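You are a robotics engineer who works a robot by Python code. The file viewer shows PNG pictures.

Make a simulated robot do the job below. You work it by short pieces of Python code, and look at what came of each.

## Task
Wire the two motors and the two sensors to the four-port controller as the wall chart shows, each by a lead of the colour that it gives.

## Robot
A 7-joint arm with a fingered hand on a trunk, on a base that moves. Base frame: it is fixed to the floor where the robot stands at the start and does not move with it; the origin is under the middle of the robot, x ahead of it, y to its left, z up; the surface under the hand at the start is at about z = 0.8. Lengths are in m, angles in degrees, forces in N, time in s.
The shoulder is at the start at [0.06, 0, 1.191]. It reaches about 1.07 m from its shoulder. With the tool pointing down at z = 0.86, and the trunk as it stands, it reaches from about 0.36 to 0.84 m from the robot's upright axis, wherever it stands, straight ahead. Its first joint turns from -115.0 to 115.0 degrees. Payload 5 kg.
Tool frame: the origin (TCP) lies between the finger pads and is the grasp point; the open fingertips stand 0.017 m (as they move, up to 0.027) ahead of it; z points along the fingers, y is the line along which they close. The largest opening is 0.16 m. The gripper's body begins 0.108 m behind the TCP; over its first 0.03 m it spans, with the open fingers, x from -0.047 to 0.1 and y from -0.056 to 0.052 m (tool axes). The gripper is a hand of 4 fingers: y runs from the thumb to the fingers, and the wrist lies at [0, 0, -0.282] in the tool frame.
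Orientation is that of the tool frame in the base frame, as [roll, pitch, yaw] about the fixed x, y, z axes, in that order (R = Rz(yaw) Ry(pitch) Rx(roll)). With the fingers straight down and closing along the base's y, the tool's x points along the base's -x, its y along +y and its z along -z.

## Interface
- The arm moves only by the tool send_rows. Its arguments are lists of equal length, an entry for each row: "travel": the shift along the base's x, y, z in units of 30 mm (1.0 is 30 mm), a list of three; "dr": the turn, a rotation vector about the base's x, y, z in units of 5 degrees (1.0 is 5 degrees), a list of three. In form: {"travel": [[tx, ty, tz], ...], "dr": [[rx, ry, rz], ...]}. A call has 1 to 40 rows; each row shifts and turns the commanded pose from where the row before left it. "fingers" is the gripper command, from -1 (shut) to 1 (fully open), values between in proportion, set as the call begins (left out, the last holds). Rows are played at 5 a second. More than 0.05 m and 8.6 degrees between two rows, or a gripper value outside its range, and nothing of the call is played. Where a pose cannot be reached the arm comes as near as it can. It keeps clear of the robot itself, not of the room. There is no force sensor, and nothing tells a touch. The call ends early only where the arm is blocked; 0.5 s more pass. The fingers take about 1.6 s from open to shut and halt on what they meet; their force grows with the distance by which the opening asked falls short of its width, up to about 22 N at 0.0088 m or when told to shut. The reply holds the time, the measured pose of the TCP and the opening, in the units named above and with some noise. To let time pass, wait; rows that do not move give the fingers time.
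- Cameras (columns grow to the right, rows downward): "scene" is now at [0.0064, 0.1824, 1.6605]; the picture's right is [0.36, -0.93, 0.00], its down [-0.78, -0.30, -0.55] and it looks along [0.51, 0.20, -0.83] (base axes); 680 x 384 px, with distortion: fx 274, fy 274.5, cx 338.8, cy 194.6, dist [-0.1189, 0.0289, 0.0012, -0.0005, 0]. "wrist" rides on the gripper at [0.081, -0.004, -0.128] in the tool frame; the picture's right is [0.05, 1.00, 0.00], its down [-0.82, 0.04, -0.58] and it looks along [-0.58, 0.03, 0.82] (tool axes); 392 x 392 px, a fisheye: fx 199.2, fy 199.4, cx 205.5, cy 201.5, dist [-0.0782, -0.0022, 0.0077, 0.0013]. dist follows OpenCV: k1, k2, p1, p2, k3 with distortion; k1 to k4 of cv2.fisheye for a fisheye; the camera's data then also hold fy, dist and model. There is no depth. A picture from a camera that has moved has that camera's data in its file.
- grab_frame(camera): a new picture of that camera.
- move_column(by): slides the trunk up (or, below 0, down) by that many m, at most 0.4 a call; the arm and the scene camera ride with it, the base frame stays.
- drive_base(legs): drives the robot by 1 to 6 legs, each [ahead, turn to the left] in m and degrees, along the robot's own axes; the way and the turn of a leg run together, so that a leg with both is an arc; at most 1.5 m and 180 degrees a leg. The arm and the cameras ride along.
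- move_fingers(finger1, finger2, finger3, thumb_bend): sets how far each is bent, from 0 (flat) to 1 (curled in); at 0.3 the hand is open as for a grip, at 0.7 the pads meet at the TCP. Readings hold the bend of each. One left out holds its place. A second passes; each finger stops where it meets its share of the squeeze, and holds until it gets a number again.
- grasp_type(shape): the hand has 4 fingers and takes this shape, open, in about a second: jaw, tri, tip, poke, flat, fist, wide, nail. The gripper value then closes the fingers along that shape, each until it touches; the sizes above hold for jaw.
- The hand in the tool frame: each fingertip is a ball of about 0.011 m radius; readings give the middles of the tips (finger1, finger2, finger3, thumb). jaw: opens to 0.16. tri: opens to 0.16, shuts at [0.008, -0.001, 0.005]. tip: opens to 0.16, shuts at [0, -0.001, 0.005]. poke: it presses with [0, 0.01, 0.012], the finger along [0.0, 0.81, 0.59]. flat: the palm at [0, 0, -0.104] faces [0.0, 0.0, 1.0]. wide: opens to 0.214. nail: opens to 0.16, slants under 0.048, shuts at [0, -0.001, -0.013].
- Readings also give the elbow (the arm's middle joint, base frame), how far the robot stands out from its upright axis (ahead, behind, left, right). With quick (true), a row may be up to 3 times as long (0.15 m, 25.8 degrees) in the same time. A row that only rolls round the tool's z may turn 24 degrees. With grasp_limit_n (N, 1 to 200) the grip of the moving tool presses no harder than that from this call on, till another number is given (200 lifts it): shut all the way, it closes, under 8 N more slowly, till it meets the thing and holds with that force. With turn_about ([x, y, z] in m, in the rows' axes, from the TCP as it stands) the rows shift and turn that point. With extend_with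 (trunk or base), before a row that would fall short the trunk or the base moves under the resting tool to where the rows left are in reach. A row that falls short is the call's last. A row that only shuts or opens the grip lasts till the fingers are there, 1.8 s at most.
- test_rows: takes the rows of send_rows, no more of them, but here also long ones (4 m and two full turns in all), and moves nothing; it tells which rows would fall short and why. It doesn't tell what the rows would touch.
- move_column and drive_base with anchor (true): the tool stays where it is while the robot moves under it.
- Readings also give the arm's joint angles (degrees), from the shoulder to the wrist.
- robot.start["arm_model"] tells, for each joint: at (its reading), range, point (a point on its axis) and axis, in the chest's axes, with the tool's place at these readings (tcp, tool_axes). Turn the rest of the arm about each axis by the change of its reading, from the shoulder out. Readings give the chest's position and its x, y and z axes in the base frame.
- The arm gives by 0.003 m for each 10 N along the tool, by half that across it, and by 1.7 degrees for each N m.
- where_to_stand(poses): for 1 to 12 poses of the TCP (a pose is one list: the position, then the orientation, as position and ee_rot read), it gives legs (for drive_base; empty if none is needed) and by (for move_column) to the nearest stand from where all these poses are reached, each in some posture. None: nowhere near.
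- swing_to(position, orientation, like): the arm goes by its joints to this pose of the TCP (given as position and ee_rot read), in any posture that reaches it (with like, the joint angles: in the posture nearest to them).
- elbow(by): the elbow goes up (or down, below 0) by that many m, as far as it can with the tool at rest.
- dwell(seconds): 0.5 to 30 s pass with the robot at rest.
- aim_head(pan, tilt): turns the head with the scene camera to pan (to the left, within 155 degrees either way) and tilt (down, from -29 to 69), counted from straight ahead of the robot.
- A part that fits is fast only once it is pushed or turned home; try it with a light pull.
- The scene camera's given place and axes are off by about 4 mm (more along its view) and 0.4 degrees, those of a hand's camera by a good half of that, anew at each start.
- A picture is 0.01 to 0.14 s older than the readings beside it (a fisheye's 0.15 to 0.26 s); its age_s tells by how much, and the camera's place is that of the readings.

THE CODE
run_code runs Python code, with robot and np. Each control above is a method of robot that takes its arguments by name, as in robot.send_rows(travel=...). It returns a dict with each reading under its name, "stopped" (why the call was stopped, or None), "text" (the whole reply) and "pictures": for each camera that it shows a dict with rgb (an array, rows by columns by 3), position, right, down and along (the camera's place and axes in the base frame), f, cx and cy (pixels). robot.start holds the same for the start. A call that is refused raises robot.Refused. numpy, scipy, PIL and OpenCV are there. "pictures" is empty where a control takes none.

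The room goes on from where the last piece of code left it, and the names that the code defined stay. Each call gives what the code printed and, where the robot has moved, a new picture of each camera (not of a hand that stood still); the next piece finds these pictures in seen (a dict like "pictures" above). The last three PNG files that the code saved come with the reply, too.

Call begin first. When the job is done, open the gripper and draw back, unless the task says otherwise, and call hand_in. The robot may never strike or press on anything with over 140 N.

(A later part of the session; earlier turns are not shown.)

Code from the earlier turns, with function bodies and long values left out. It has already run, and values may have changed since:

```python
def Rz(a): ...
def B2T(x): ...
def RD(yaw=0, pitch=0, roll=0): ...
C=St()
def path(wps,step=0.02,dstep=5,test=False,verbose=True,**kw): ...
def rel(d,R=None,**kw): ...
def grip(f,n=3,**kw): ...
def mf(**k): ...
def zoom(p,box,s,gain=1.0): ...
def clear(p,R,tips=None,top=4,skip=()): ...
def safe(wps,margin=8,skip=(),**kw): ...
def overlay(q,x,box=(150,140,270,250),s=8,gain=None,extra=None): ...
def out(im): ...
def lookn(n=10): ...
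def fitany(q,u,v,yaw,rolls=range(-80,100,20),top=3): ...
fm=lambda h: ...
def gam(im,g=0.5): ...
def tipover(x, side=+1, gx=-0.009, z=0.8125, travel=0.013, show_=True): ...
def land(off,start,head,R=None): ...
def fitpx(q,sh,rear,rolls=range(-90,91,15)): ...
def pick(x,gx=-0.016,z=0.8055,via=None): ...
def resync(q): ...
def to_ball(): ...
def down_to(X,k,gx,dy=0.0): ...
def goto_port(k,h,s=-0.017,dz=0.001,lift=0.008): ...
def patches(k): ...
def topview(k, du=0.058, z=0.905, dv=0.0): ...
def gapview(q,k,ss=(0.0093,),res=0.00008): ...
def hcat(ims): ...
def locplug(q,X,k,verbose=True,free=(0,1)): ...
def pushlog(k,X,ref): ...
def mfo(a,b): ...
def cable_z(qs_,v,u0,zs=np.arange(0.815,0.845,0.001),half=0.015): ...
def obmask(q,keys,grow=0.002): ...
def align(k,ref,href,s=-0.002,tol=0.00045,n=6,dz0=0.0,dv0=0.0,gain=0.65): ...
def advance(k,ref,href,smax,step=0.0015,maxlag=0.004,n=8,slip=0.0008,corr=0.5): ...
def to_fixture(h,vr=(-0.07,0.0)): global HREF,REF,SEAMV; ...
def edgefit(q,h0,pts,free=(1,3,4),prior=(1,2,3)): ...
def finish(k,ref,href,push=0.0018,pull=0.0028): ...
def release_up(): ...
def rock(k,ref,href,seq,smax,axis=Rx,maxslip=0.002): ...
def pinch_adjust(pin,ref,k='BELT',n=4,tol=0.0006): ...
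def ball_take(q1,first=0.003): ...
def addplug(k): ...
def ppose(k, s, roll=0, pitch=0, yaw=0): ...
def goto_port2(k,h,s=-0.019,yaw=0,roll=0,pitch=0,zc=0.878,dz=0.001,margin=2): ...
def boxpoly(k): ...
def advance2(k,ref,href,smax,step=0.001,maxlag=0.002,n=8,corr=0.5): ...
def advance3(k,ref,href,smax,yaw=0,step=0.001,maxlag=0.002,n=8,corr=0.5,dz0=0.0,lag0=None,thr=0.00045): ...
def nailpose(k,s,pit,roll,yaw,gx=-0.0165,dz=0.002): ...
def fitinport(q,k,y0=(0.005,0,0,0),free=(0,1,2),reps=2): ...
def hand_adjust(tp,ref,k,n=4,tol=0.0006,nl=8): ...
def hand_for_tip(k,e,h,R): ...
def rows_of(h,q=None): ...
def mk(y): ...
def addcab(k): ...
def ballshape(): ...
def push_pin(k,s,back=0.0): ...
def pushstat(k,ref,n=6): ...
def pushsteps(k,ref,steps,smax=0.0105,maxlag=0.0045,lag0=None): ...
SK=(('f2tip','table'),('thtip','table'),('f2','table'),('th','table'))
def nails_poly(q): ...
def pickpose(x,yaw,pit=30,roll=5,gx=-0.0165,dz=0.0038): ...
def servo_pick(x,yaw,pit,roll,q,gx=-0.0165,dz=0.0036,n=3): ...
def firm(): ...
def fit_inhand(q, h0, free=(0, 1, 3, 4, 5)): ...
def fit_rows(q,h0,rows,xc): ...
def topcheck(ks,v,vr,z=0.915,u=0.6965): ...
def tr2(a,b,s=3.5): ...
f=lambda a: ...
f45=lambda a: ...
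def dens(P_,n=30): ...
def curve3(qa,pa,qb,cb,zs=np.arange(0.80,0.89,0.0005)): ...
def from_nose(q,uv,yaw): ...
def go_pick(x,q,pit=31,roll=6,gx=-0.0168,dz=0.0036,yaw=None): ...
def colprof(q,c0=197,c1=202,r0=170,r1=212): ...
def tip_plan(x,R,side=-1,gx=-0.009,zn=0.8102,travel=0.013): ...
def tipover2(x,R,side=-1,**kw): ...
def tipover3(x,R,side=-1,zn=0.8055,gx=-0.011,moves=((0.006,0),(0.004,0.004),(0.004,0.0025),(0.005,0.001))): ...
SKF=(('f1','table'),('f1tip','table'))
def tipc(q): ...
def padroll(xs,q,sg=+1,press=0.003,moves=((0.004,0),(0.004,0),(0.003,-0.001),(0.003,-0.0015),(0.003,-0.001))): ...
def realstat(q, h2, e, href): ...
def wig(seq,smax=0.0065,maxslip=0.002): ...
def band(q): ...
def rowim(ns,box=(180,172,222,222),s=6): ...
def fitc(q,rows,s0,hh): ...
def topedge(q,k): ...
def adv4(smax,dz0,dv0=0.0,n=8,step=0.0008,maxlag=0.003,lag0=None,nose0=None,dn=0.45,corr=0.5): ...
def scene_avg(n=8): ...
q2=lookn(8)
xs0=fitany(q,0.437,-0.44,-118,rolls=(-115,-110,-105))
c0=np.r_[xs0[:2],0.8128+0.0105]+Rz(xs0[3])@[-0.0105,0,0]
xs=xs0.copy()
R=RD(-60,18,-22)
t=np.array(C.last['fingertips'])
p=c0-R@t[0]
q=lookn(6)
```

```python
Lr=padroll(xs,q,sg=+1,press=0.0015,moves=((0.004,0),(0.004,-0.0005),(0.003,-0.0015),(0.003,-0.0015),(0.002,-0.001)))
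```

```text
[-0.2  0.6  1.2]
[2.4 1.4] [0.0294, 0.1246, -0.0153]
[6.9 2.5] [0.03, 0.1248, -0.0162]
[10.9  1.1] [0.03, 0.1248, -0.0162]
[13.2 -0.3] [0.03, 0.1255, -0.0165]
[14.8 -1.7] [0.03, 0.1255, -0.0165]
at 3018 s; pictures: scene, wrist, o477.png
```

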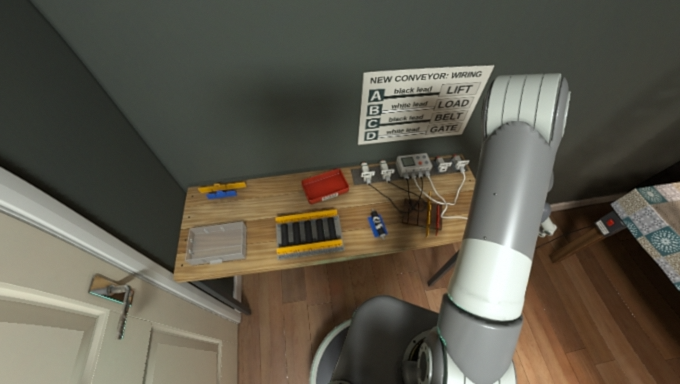

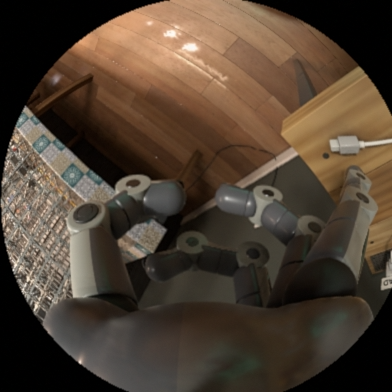

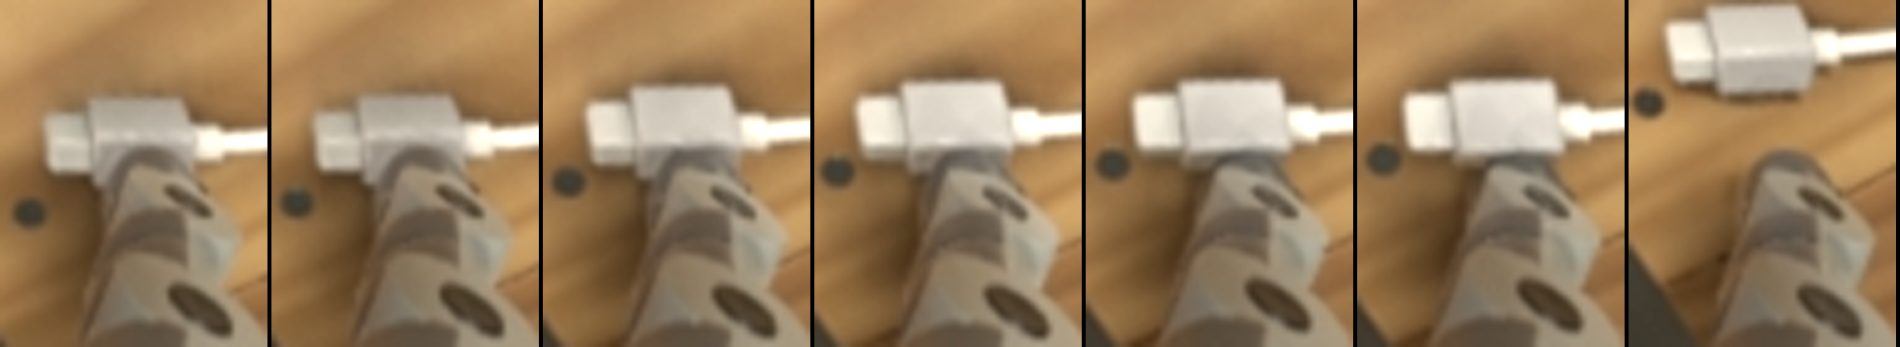

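```python
for qq in (Lr[0],Lr[2],Lr[4],Lr[5],Lr[6]):
    print('--'); x_=fitany(qq,0.441,-0.441,-118,rolls=(-180,-165,-150,-135,-120,-105,-90),top=2)
out(hcat([zoom(qq,(322,125,380,185),10,1.1) for qq in (Lr[0],Lr[5],Lr[6])]))
```

```text
--
13.3 [   0.4377   -0.4389    0.8056 -129.0013    0.     -180.    ]
14.7 [   0.4366   -0.4386    0.8084 -131.8768    0.     -120.    ]
--
7.6 [   0.4417   -0.4406    0.8077 -119.2903    0.     -105.    ]
7.8 [   0.4408   -0.4404    0.8084 -119.5512    0.     -120.    ]
--
7.9 [   0.442    -0.442     0.8085 -120.2792    0.     -135.    ]
8.5 [   0.4431   -0.4423    0.8084 -119.1548    0.     -120.    ]
--
7.3 [   0.4428   -0.442     0.8085 -119.6782    0.     -135.    ]
10.4 [   0.4423   -0.4418    0.808  -120.7204    0.     -150.    ]
--
5.9 [   0.4413   -0.4396    0.8084 -117.391     0.     -120.    ]
6.1 [   0.4417   -0.4397    0.8077 -117.5156    0.     -105.    ]
at 3018 s; pictures: o478.png
```

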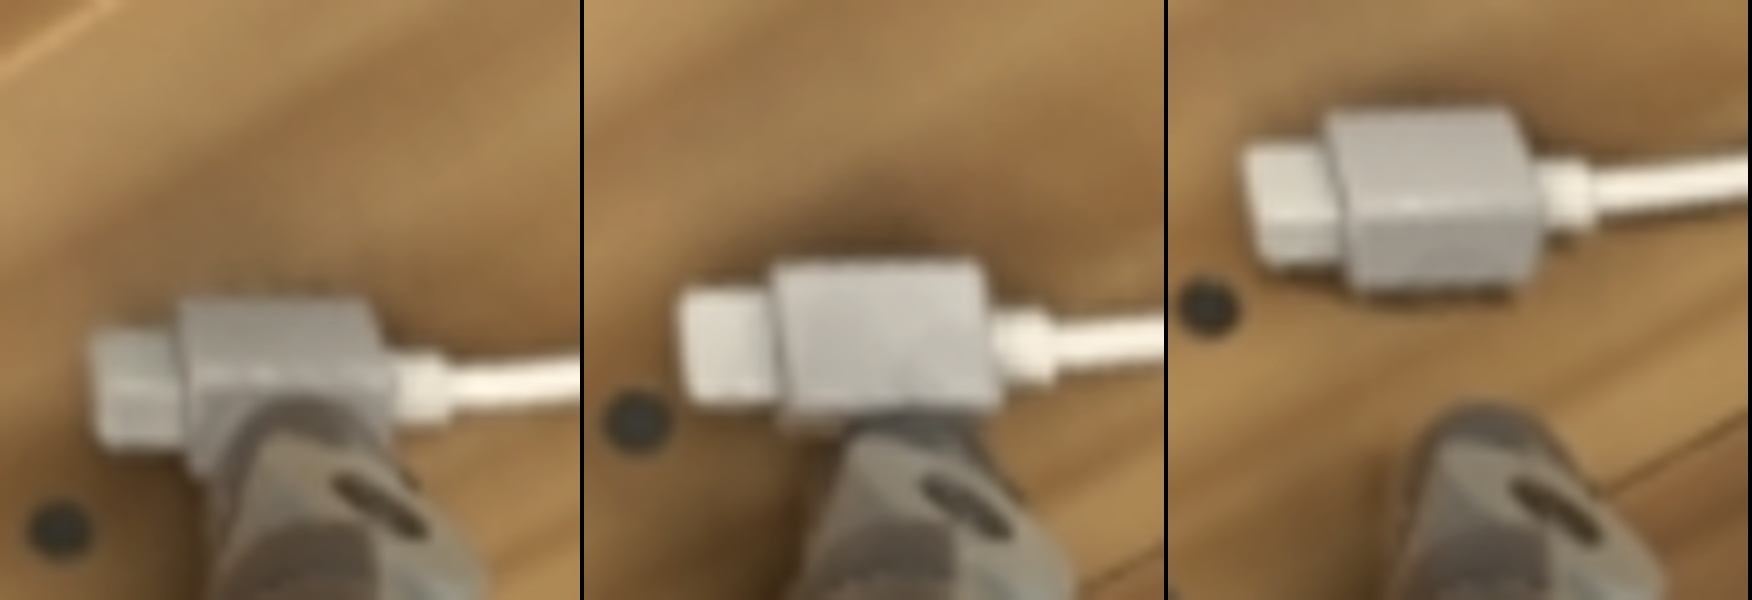

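```python
q=lookn(6); xs=fitany(q,0.4415,-0.4396,-117.5,rolls=(-120,-113,-105),top=3)
def arcroll(xs,q,phi0,phis,press=0.002,back=0.003):
    yv=Rz(xs[3])@[0,1,0]; c=np.r_[xs[:2],0]+Rz(xs[3])@[-0.012,0,0]
    yp=-0.0083*np.sin(np.radians(phi0-40.6))
    def P(phi): a=np.radians(phi-40.6); return c+yv*(yp+0.0166*np.sin(a)-back)+[0,0,0.8002+max(0.0166*np.cos(a),0.0108)+0.0101-press]
    rel(P(phi0)+[0,0,0.015]-tipc(q),step=0.004,verbose=False); q=lookn(3)
    rel(P(phi0)+[0,0,0.006]-tipc(q),step=0.003,verbose=False); q=lookn(3)
    rel(P(phi0)-tipc(q),step=0.002,verbose=False); L=[lookn(4)]; print(np.round((tipc(L[-1])-P(phi0))@np.c_[yv,[0,0,1]]*1e3,1)); last=phi0
    for ph in phis:
        rel(P(ph)-P(last),step=0.002,verbose=False); last=ph; L.append(lookn(4)); print(ph,np.round((tipc(L[-1])-P(ph))@np.c_[yv,[0,0,1]]*1e3,1),C.last['fingertips'][0])
    out(hcat([zoom(k,(322,135,376,205),5,1.2) for k in L])); return L
Lr=arcroll(xs,q,23,(40,55,68,80,90))
```

```text
5.6 [   0.4414   -0.4396    0.8081 -117.3884    0.     -113.    ]
6.0 [   0.4412   -0.4396    0.8084 -117.4281    0.     -120.    ]
6.2 [   0.4417   -0.4396    0.8077 -117.391     0.     -105.    ]
[-0.1  0.9]
40 [0.1 1. ] [0.03, 0.1255, -0.0165]
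55 [-0.   0.2] [0.03, 0.1255, -0.0165]
68 [0.2 0.5] [0.03, 0.1255, -0.0165]
80 [1.2 1.7] [0.0301, 0.1258, -0.0174]
90 [2.6 2.6] [0.0299, 0.1271, -0.0167]
at 3031 s; pictures: scene, wrist, o479.png
```

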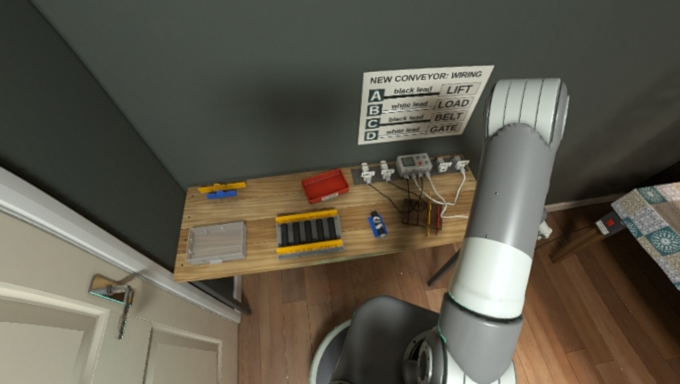

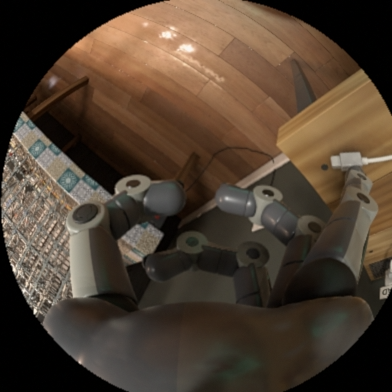

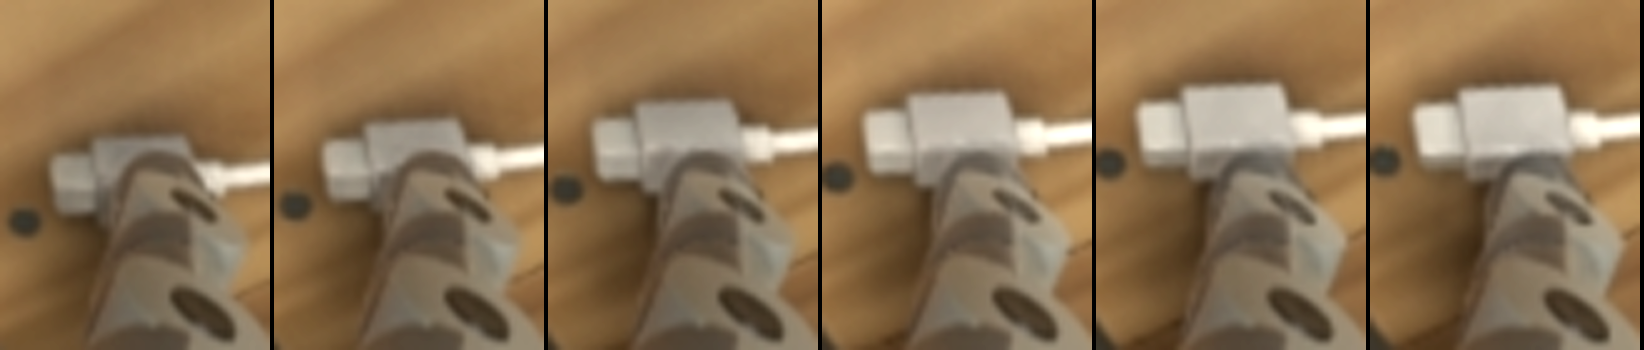

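```python
yv=Rz(xs[3])@[0,1,0]; L3=[]
for a,b in ((0.0025,-0.0004),(0.0025,-0.0012),(0.0025,-0.0018),(0.002,-0.002)):
    rel(yv*a+[0,0,b],step=0.002,verbose=False); L3.append(lookn(4)); print(np.round(tipc(L3[-1])*1e3,1),np.round((L3[-1]['hand'][0]-B2T(C.p))*1e3,1),C.last['fingertips'][0])
out(hcat([zoom(k_,(322,135,376,205),7,1.1) for k_ in L3]))
```

```text
[ 462.1 -433.9  818.4] [ 2.4  3.8 -0.7] [0.0299, 0.1271, -0.0167]
[ 464.2 -435.3  817.4] [ 2.5  3.3 -0.6] [0.0299, 0.1271, -0.0167]
[ 466.6 -436.4  814.9] [ 2.7  3.4 -1. ] [0.0299, 0.1271, -0.0167]
[ 468.  -437.6  813.9] [2.3 3.2 0. ] [0.0299, 0.1271, -0.0167]
at 3036 s; pictures: scene, wrist, o480.png
```

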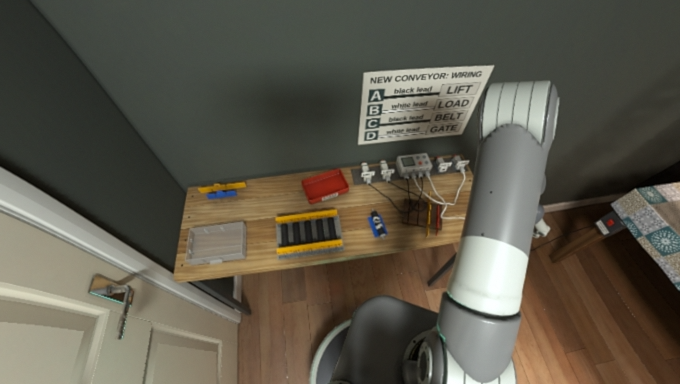

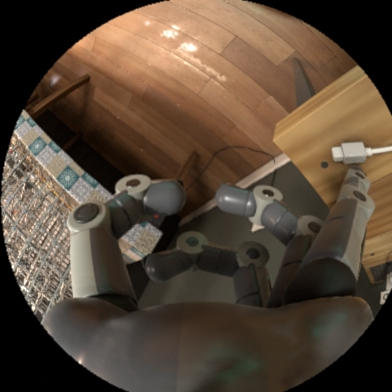

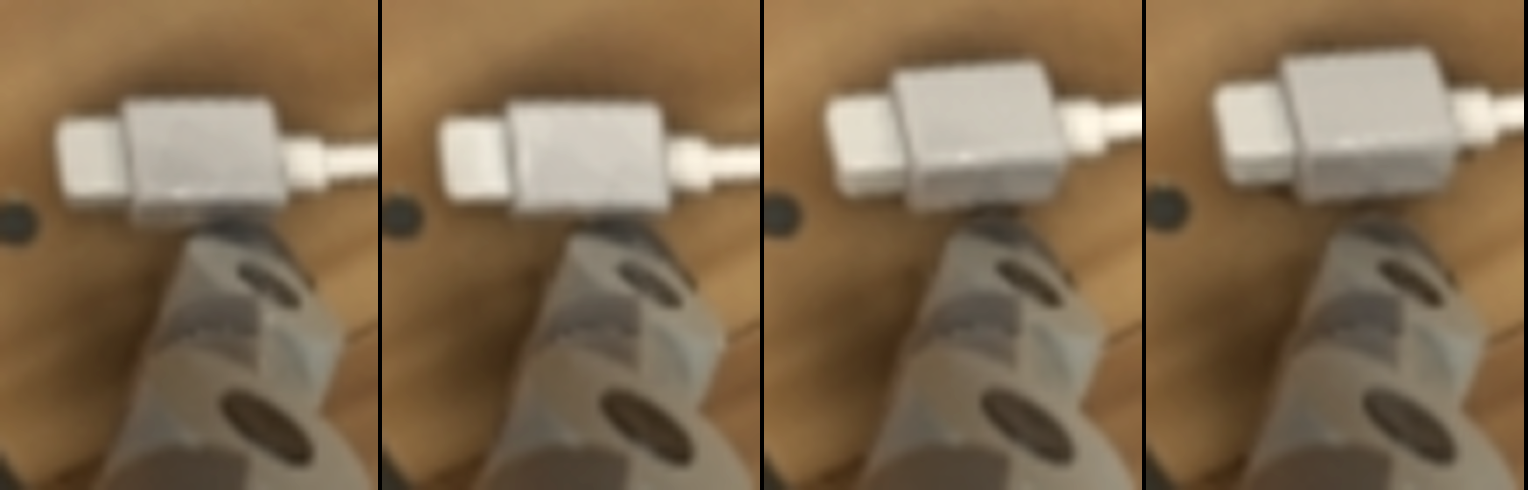

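```python
rel([0,0,0.032],step=0.004,verbose=False); q=lookn(8)
xs=fitany(q,0.443,-0.44,-117.5,rolls=(-135,-128,-121,-114,-107),top=3)
out(overlay(q,xs,box=(310,115,392,200),s=10))
```

```text
5.6 [   0.4424   -0.4375    0.8084 -115.6197    0.     -121.    ]
5.9 [   0.4427   -0.4375    0.8082 -115.4331    0.     -114.    ]
7.2 [   0.4422   -0.4375    0.8085 -115.7518    0.     -128.    ]
at 3039 s; pictures: scene, wrist, o481.png
```

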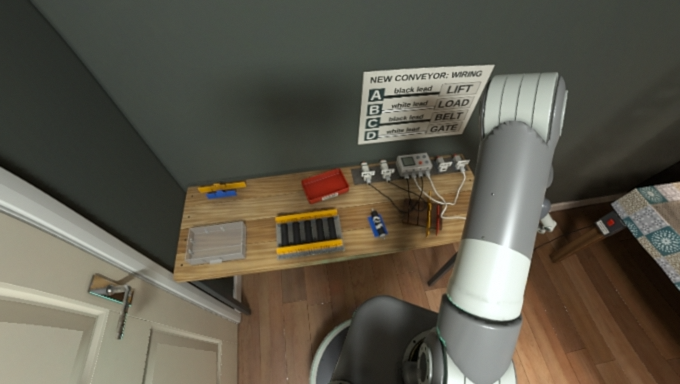

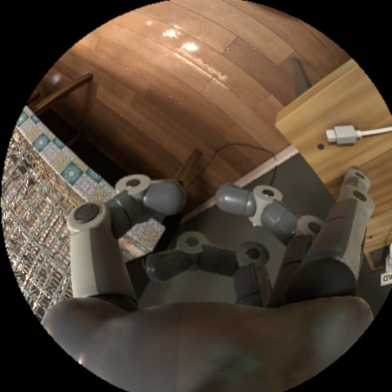

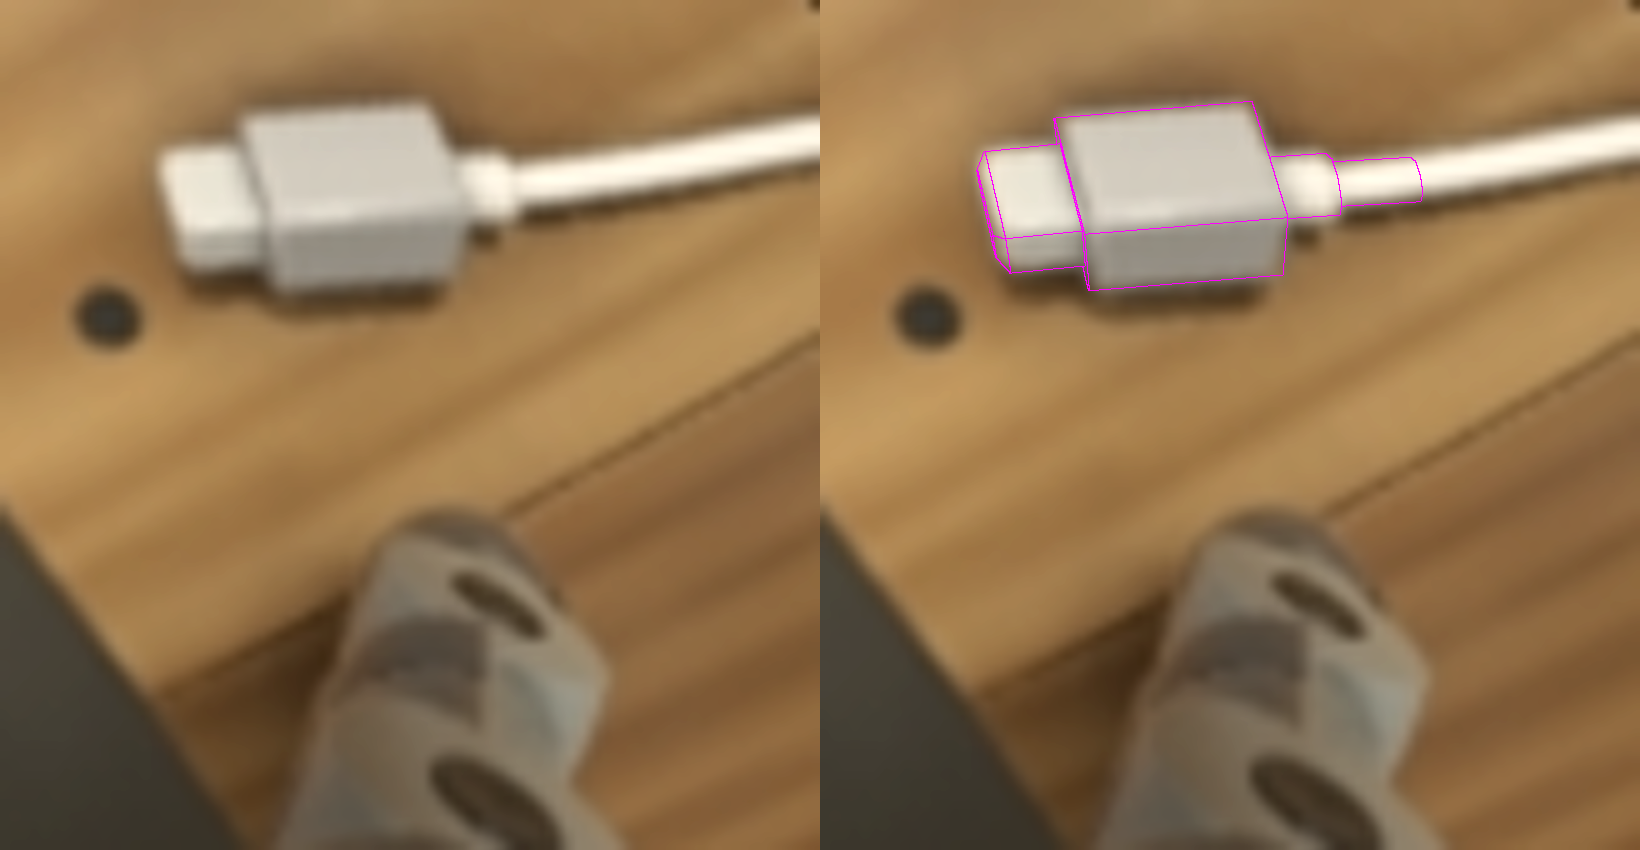

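```python
Lr=arcroll(xs,q,30,(42,55,68,80,90),press=0.0052,back=0.0025)
for x in Lr: print(np.round((x['hand'][0]-B2T(x['cmd'][0]))*1e3,1))
```

```text
[ 2.  -0.1]
42 [1.7 0.7] [0.0298, 0.1271, -0.0164]
55 [1.  0.9] [0.0298, 0.1271, -0.0164]
68 [0.1 1.8] [0.0298, 0.1271, -0.0164]
80 [-0.7  2.2] [0.0298, 0.1271, -0.0164]
90 [-0.   5.7] [0.0293, 0.1268, -0.0174]
[ 3.2  3.6 -1.2]
[ 2.1  3.6 -0.4]
[ 1.4  3.3 -0.5]
[1.1 3.9 0.3]
[ 0.2  4.3 -0.1]
[1.4 5.6 1.6]
at 3051 s; pictures: scene, wrist, o482.png
```

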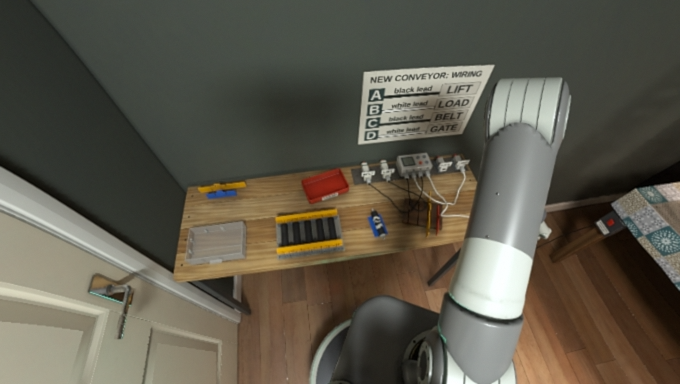

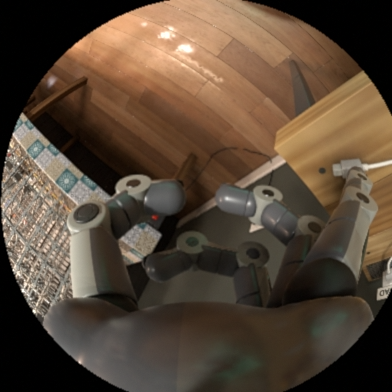

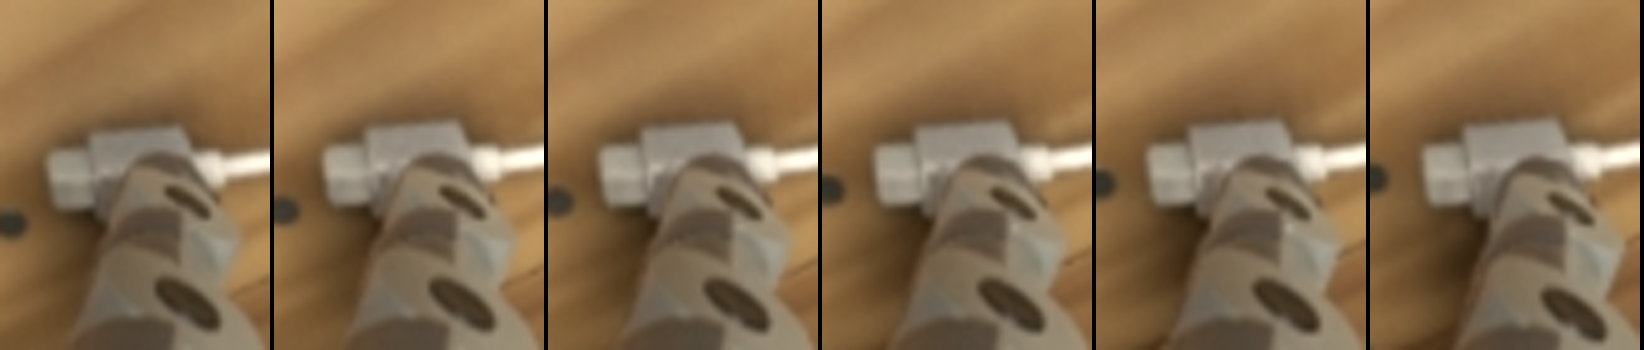

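```python
rel([0,0,0.006],step=0.002,verbose=False); a=lookn(3); rel([0,0,0.026],step=0.004,verbose=False); q=lookn(8)
xs=fitany(q,0.453,-0.441,-117.5,rolls=(-135,-120,-105,-90,-75),top=3)
out(overlay(q,xs,box=(310,115,392,200),s=10))
```

```text
5.8 [   0.4562   -0.4399    0.8065 -113.1987    0.      -90.    ]
6.3 [   0.4552   -0.4398    0.8084 -112.6157    0.     -120.    ]
6.6 [   0.4551   -0.4399    0.8085 -112.4832    0.     -135.    ]
at 3055 s; pictures: scene, wrist, o483.png
```

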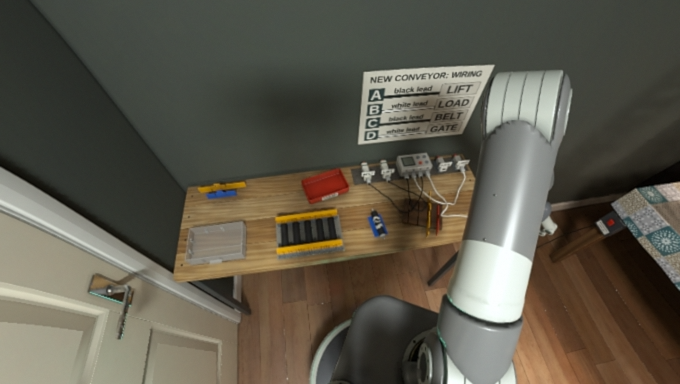

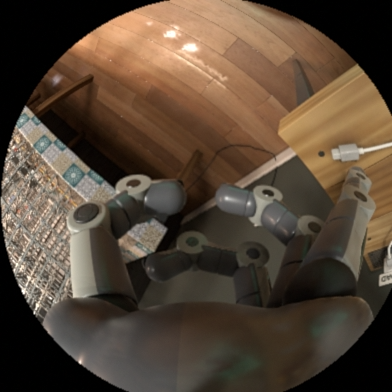

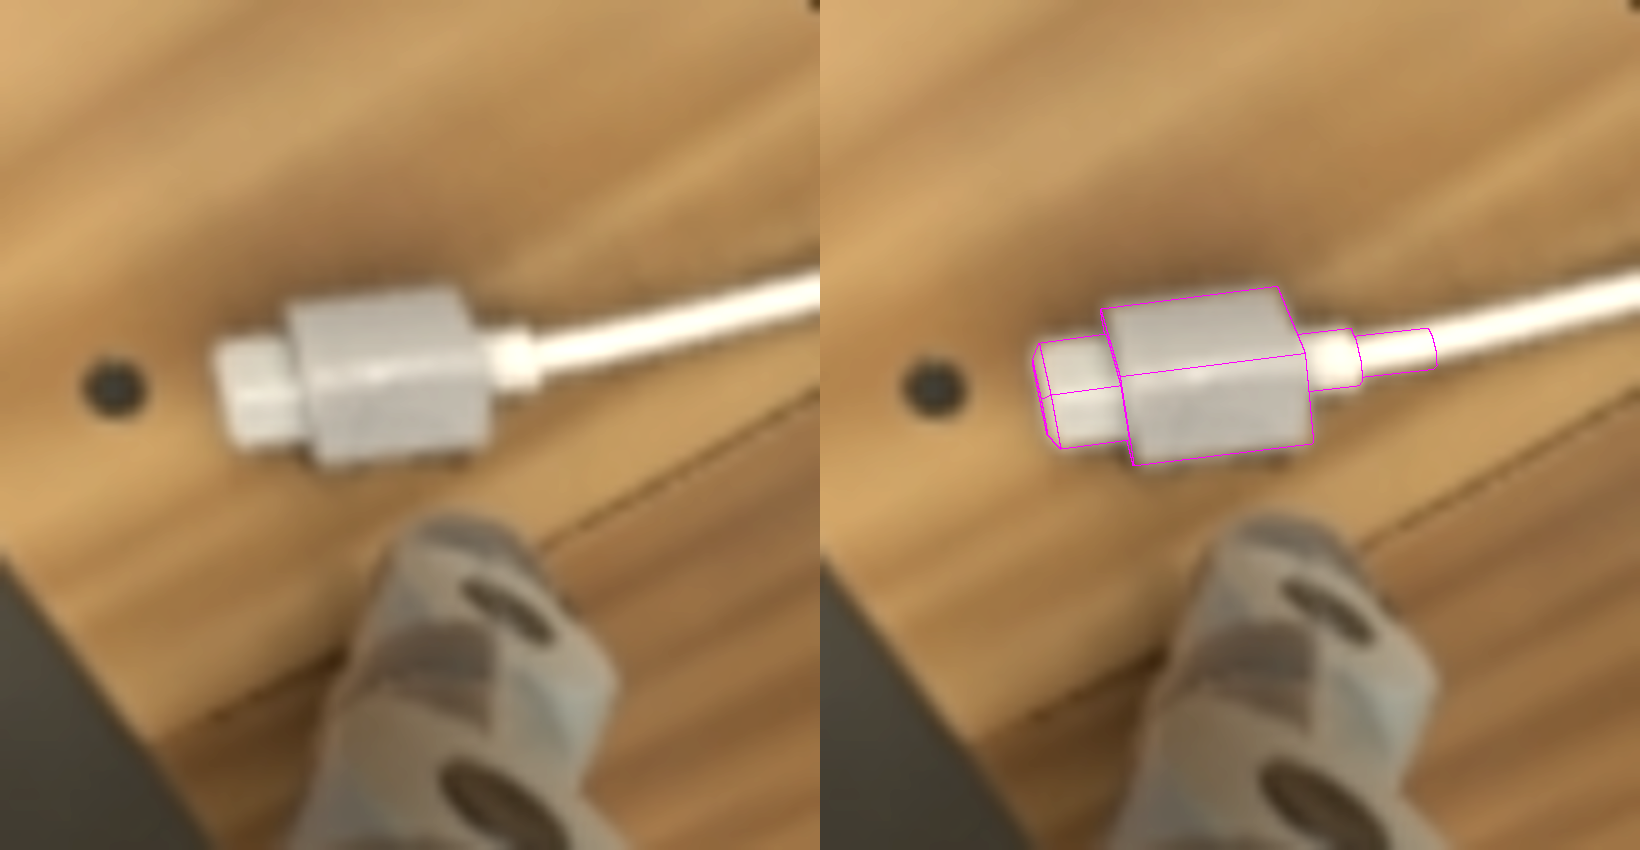

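```python
xs=np.array([0.4562,-0.4399,0.8065,-113.5,0,-90])
def padroll2(xs,q,sg,lead=0.003,press=0.003,moves=((0.004,0),(0.004,0.0005),(0.003,0),(0.003,-0.0015),(0.003,-0.0015))):
    yv=Rz(xs[3])@[0,sg,0]; c1=np.r_[xs[:2],0.8128+0.0105-press]+Rz(xs[3])@[-0.0105,sg*lead,0]
    rel(c1+[0,0,0.015]-tipc(q),step=0.004,verbose=False); q=lookn(3)
    rel(c1+[0,0,0.006]-tipc(q),step=0.003,verbose=False); q=lookn(3)
    rel(c1-tipc(q),step=0.002,verbose=False); L=[lookn(4)]; print(np.round((tipc(L[-1])-c1)@np.c_[yv,[0,0,1]]*1e3,1))
    for a,b in moves:
        rel(yv*a+[0,0,b],step=0.002,verbose=False); L.append(lookn(4)); print(np.round((tipc(L[-1])-c1)@np.c_[yv,[0,0,1]]*1e3,1),C.last['fingertips'][0])
    out(hcat([zoom(k,(322,135,376,205),6,1.2) for k in L])); return L
Lr=padroll2(xs,q,-1,moves=((0.004,0),(0.004,0.0005)))
```

```text
[-0.   1.4]
[2.3 1.9] [0.0307, 0.1281, -0.0179]
[5.2 1.8] [0.0309, 0.1292, -0.0187]
at 3062 s; pictures: scene, wrist, o484.png
```

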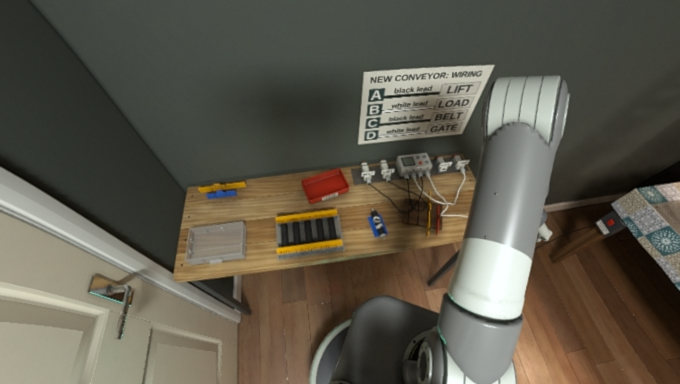

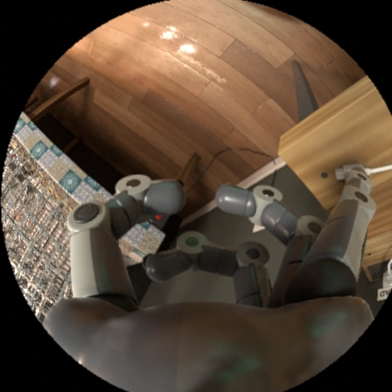

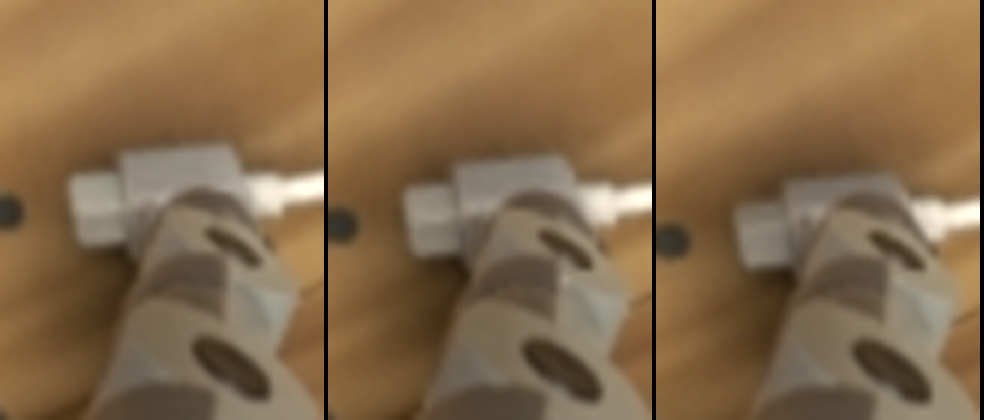

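```python
yv=Rz(xs[3])@[0,-1,0]; L3=[]
for a,b in ((0.003,0.0003),(0.003,0),(0.003,-0.0008),(0.003,-0.0015)):
    rel(yv*a+[0,0,b],step=0.002,verbose=False); L3.append(lookn(4)); print(np.round(tipc(L3[-1])*1e3,1),np.round((L3[-1]['hand'][0]-B2T(C.p))*1e3,1),C.last['fingertips'][0])
out(hcat([zoom(k_,(322,140,376,205),7,1.3) for k_ in L3]))
```

```text
[ 450.2 -424.4  821.6] [ 1.1  3.6 -0.5] [0.0297, 0.1293, -0.0178]
[ 447.1 -423.3  822.4] [ 2.   3.4 -0.1] [0.0303, 0.1282, -0.0182]
[ 444.2 -422.1  820. ] [ 2.   3.6 -0.9] [0.0303, 0.1282, -0.0182]
[ 439.7 -421.1  819.1] [ 0.3  3.5 -0. ] [0.0303, 0.1282, -0.0182]
at 3068 s; pictures: scene, wrist, o485.png
```

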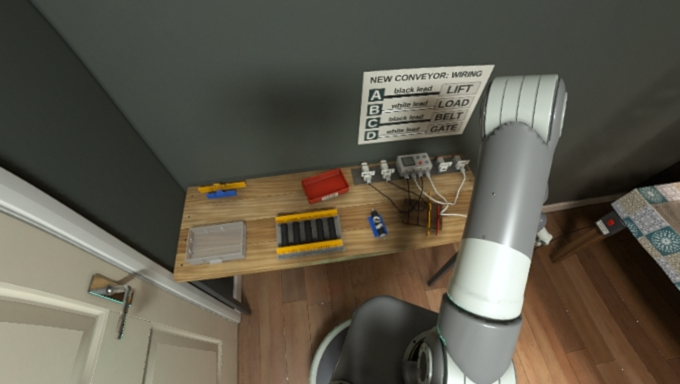

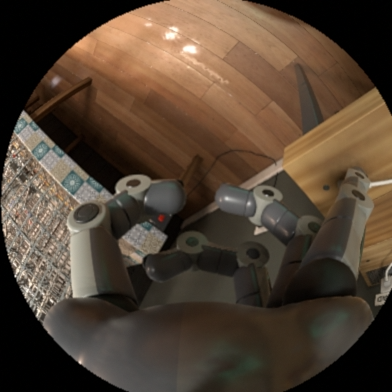

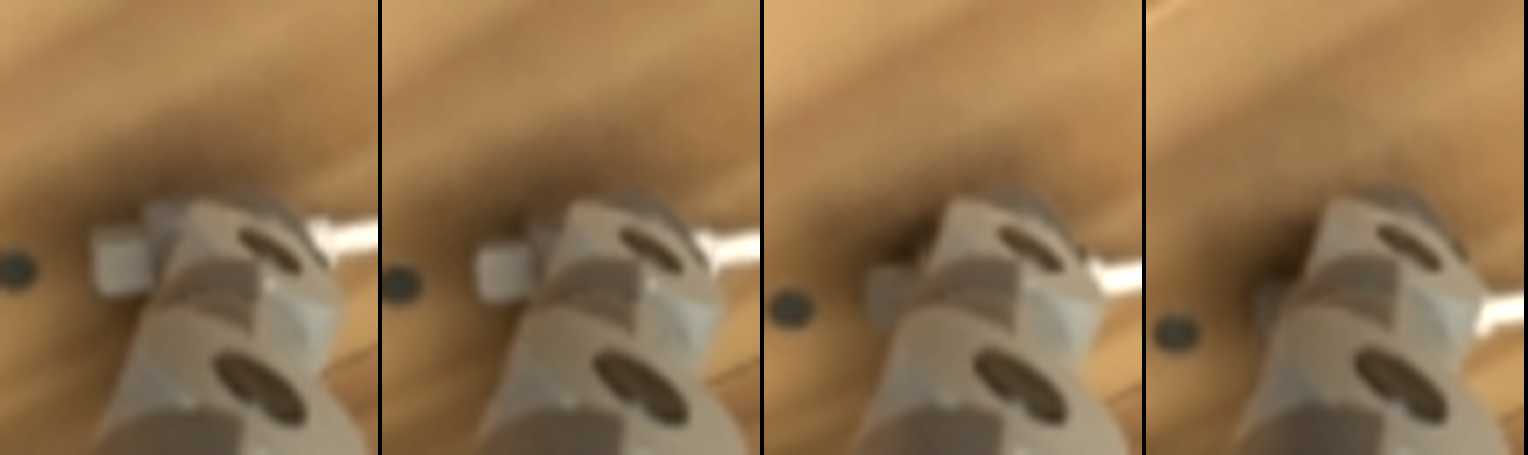

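```python
rel([0,0,0.006],step=0.002,verbose=False); rel([0.008,-0.003,0.026],step=0.004,verbose=False); q=lookn(8)
xs=fitany(q,0.450,-0.44,-113.5,rolls=(-105,-90,-75,-60,-45,-30,-15,0),top=4)
out(overlay(q,xs,box=(310,115,392,200),s=10))
```

```text
5.6 [   0.4517   -0.4371    0.8077 -117.0267    0.      -75.    ]
6.4 [   0.4533   -0.4374    0.8056 -116.9559    0.        0.    ]
6.4 [   0.4526   -0.4373    0.8065 -116.9692    0.      -90.    ]
6.5 [   0.4518   -0.4372    0.808  -116.344     0.      -30.    ]
at 3071 s; pictures: scene, wrist, o486.png
```

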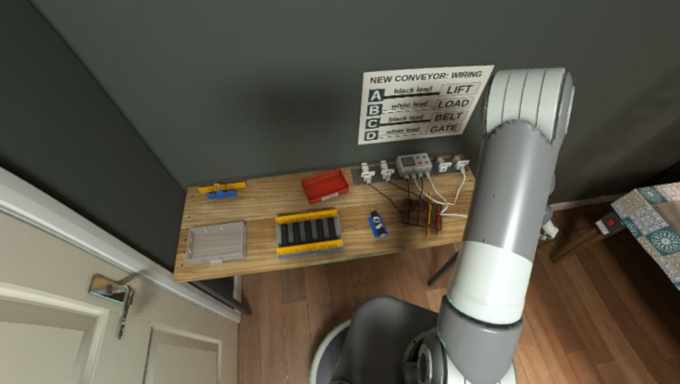

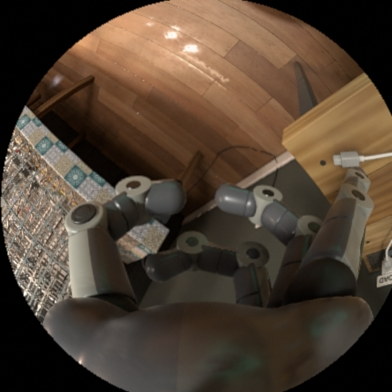

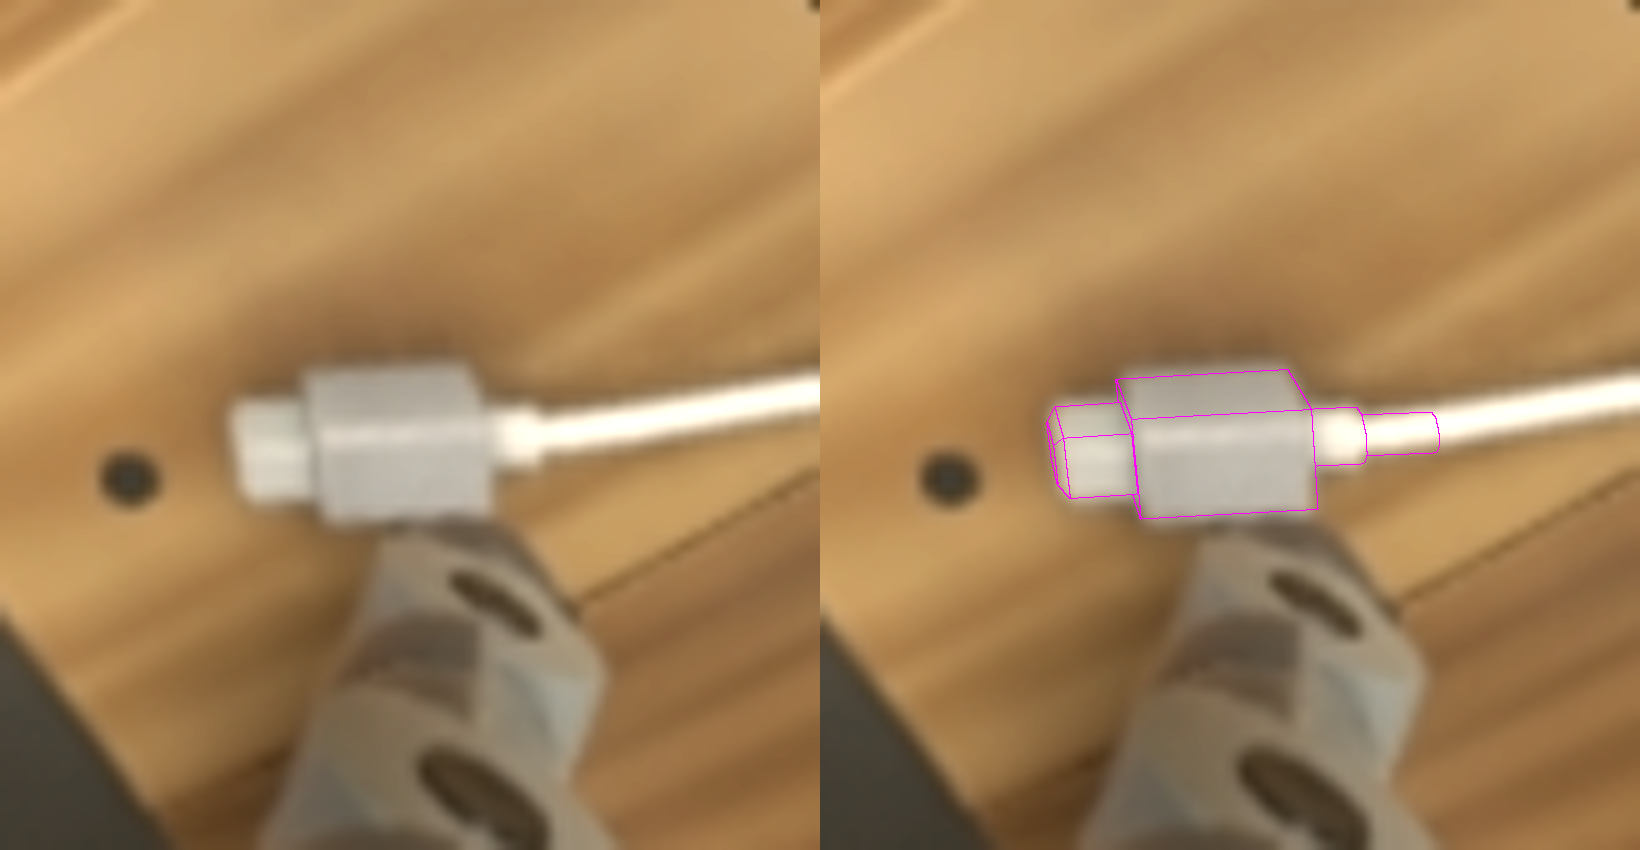

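```python
safe([(B2T(C.p)+[0.01,0.01,0.05],RD(-70,10,-12),0.015),([0.44,-0.47,0.94],RD(-100,0,0),0.015)],margin=10,dstep=6)
C.last=robot.grasp_type(shape='nail'); grip(-0.79,8,grasp_limit_n=5)
safe([([0.432,-0.485,0.86],RD(-115,0,0),0.012)],margin=10)
q=lookn(10); xs=fitany(q,0.4525,-0.4373,-117,rolls=(-105,-90,-75,-45,-15,0,15),top=4)
out(overlay(q,xs,box=(170,80,230,150),s=12))
```

```text
clear [(55.4, 'f1', 'table'), (92.9, 'f2', 'table')]
t 3073.4 uvz [ 0.4415 -0.4663  0.9389] ypr [-100.    -0.     0.6] cmd [ 0.44 -0.47  0.94] w 0.1385 J [-1.9, 42.2, -27.7, 95.6, 10.5, 55.9, -71.6] stop None
f -0.79 w 0.0169 bend [0.02, 0.71, 0.01, 0.56] tips [[0.0301, 0.1218, -0.0131], [0.0007, 0.018, -0.0115], [-0.0296, 0.125, -0.0155], [-0.0005, -0.0217, -0.0137]] 
clear [(57.2, 'f2tip', 'table'), (57.2, 'thtip', 'table')]
t 3080.7 uvz [ 0.4332 -0.4819  0.8578] ypr [-114.9   -0.3    0.3] cmd [ 0.432 -0.485  0.86 ] w 0.0169 J [0.4, 51.6, -27.1, 93.5, 19.1, 49.7, -60.9] stop None
8.8 [   0.4523   -0.4369    0.8065 -116.2097    0.      -90.    ]
10.7 [   0.4531   -0.4373    0.8077 -114.5343    0.      -75.    ]
12.0 [   0.4516   -0.4365    0.8077 -117.8399    0.     -105.    ]
12.3 [   0.452    -0.4369    0.8056 -116.7799    0.        0.    ]
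at 3081 s; pictures: scene, wrist, o487.png
```

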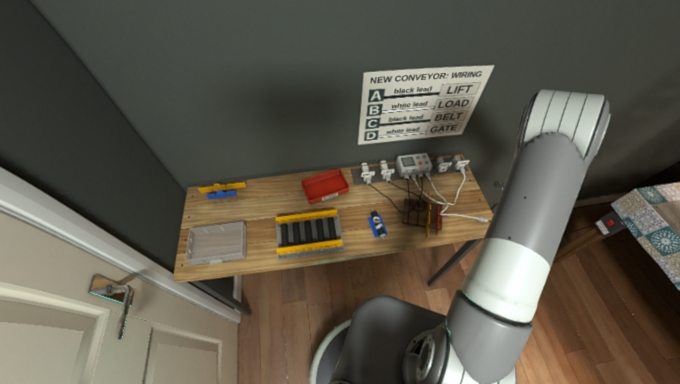

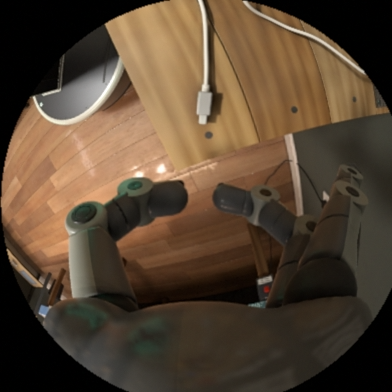

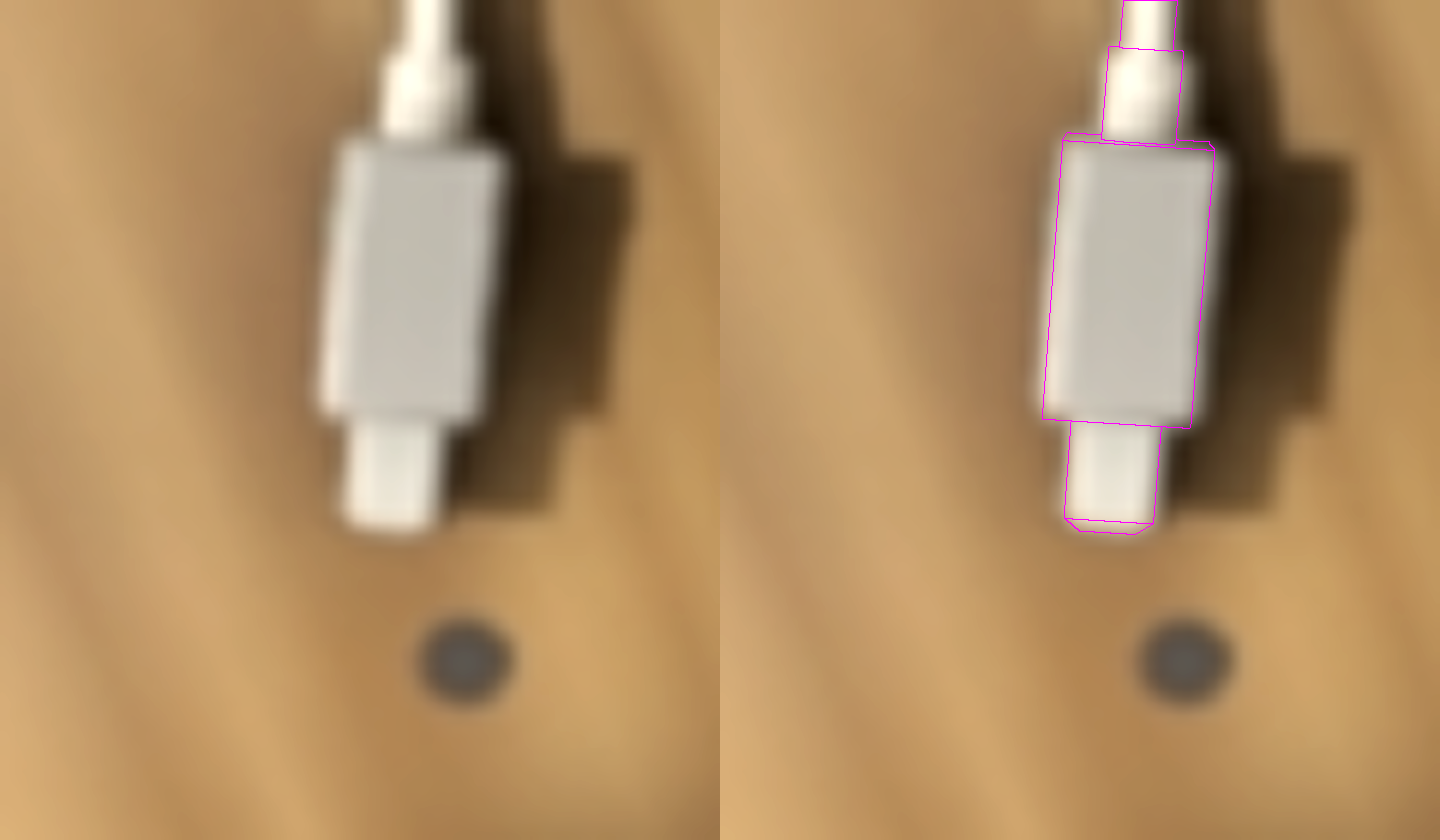

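```python
safe([([0.45,-0.45,0.93],RD(-90,0,0),0.015),([0.50,-0.36,0.94],RD(-20,0,0),0.015)],margin=10,dstep=7); qA=lookn(8)
safe([([0.47,-0.36,0.915],RD(0,35,0),0.015)],margin=10,dstep=6); qB=lookn(8)
out(zoom(qA,(80,40,360,260),5,1.2)); out(zoom(qB,(60,20,340,240),5,1.2))
```

```text
clear [(65.7, 'f2tip', 'table'), (65.9, 'thtip', 'table')]
t 3084.8 uvz [ 0.5008 -0.3583  0.9393] ypr [-19.7   0.1   0.7] cmd [ 0.5  -0.36  0.94] w 0.0169 J [1.3, 36.0, -6.4, 101.2, -6.8, 50.5, -124.9] stop None
clear [(54.0, 'f1', 'rtab'), (61.5, 'f1', 'red')]
t 3087.2 uvz [ 0.4731 -0.356   0.914 ] ypr [ 0.5 34.9 -0. ] cmd [ 0.47  -0.36   0.915] w 0.0169 J [62.4, 43.0, 46.0, 126.9, 21.5, 1.8, -173.2] stop None
at 3088 s; pictures: scene, wrist, o488.png, o489.png
```

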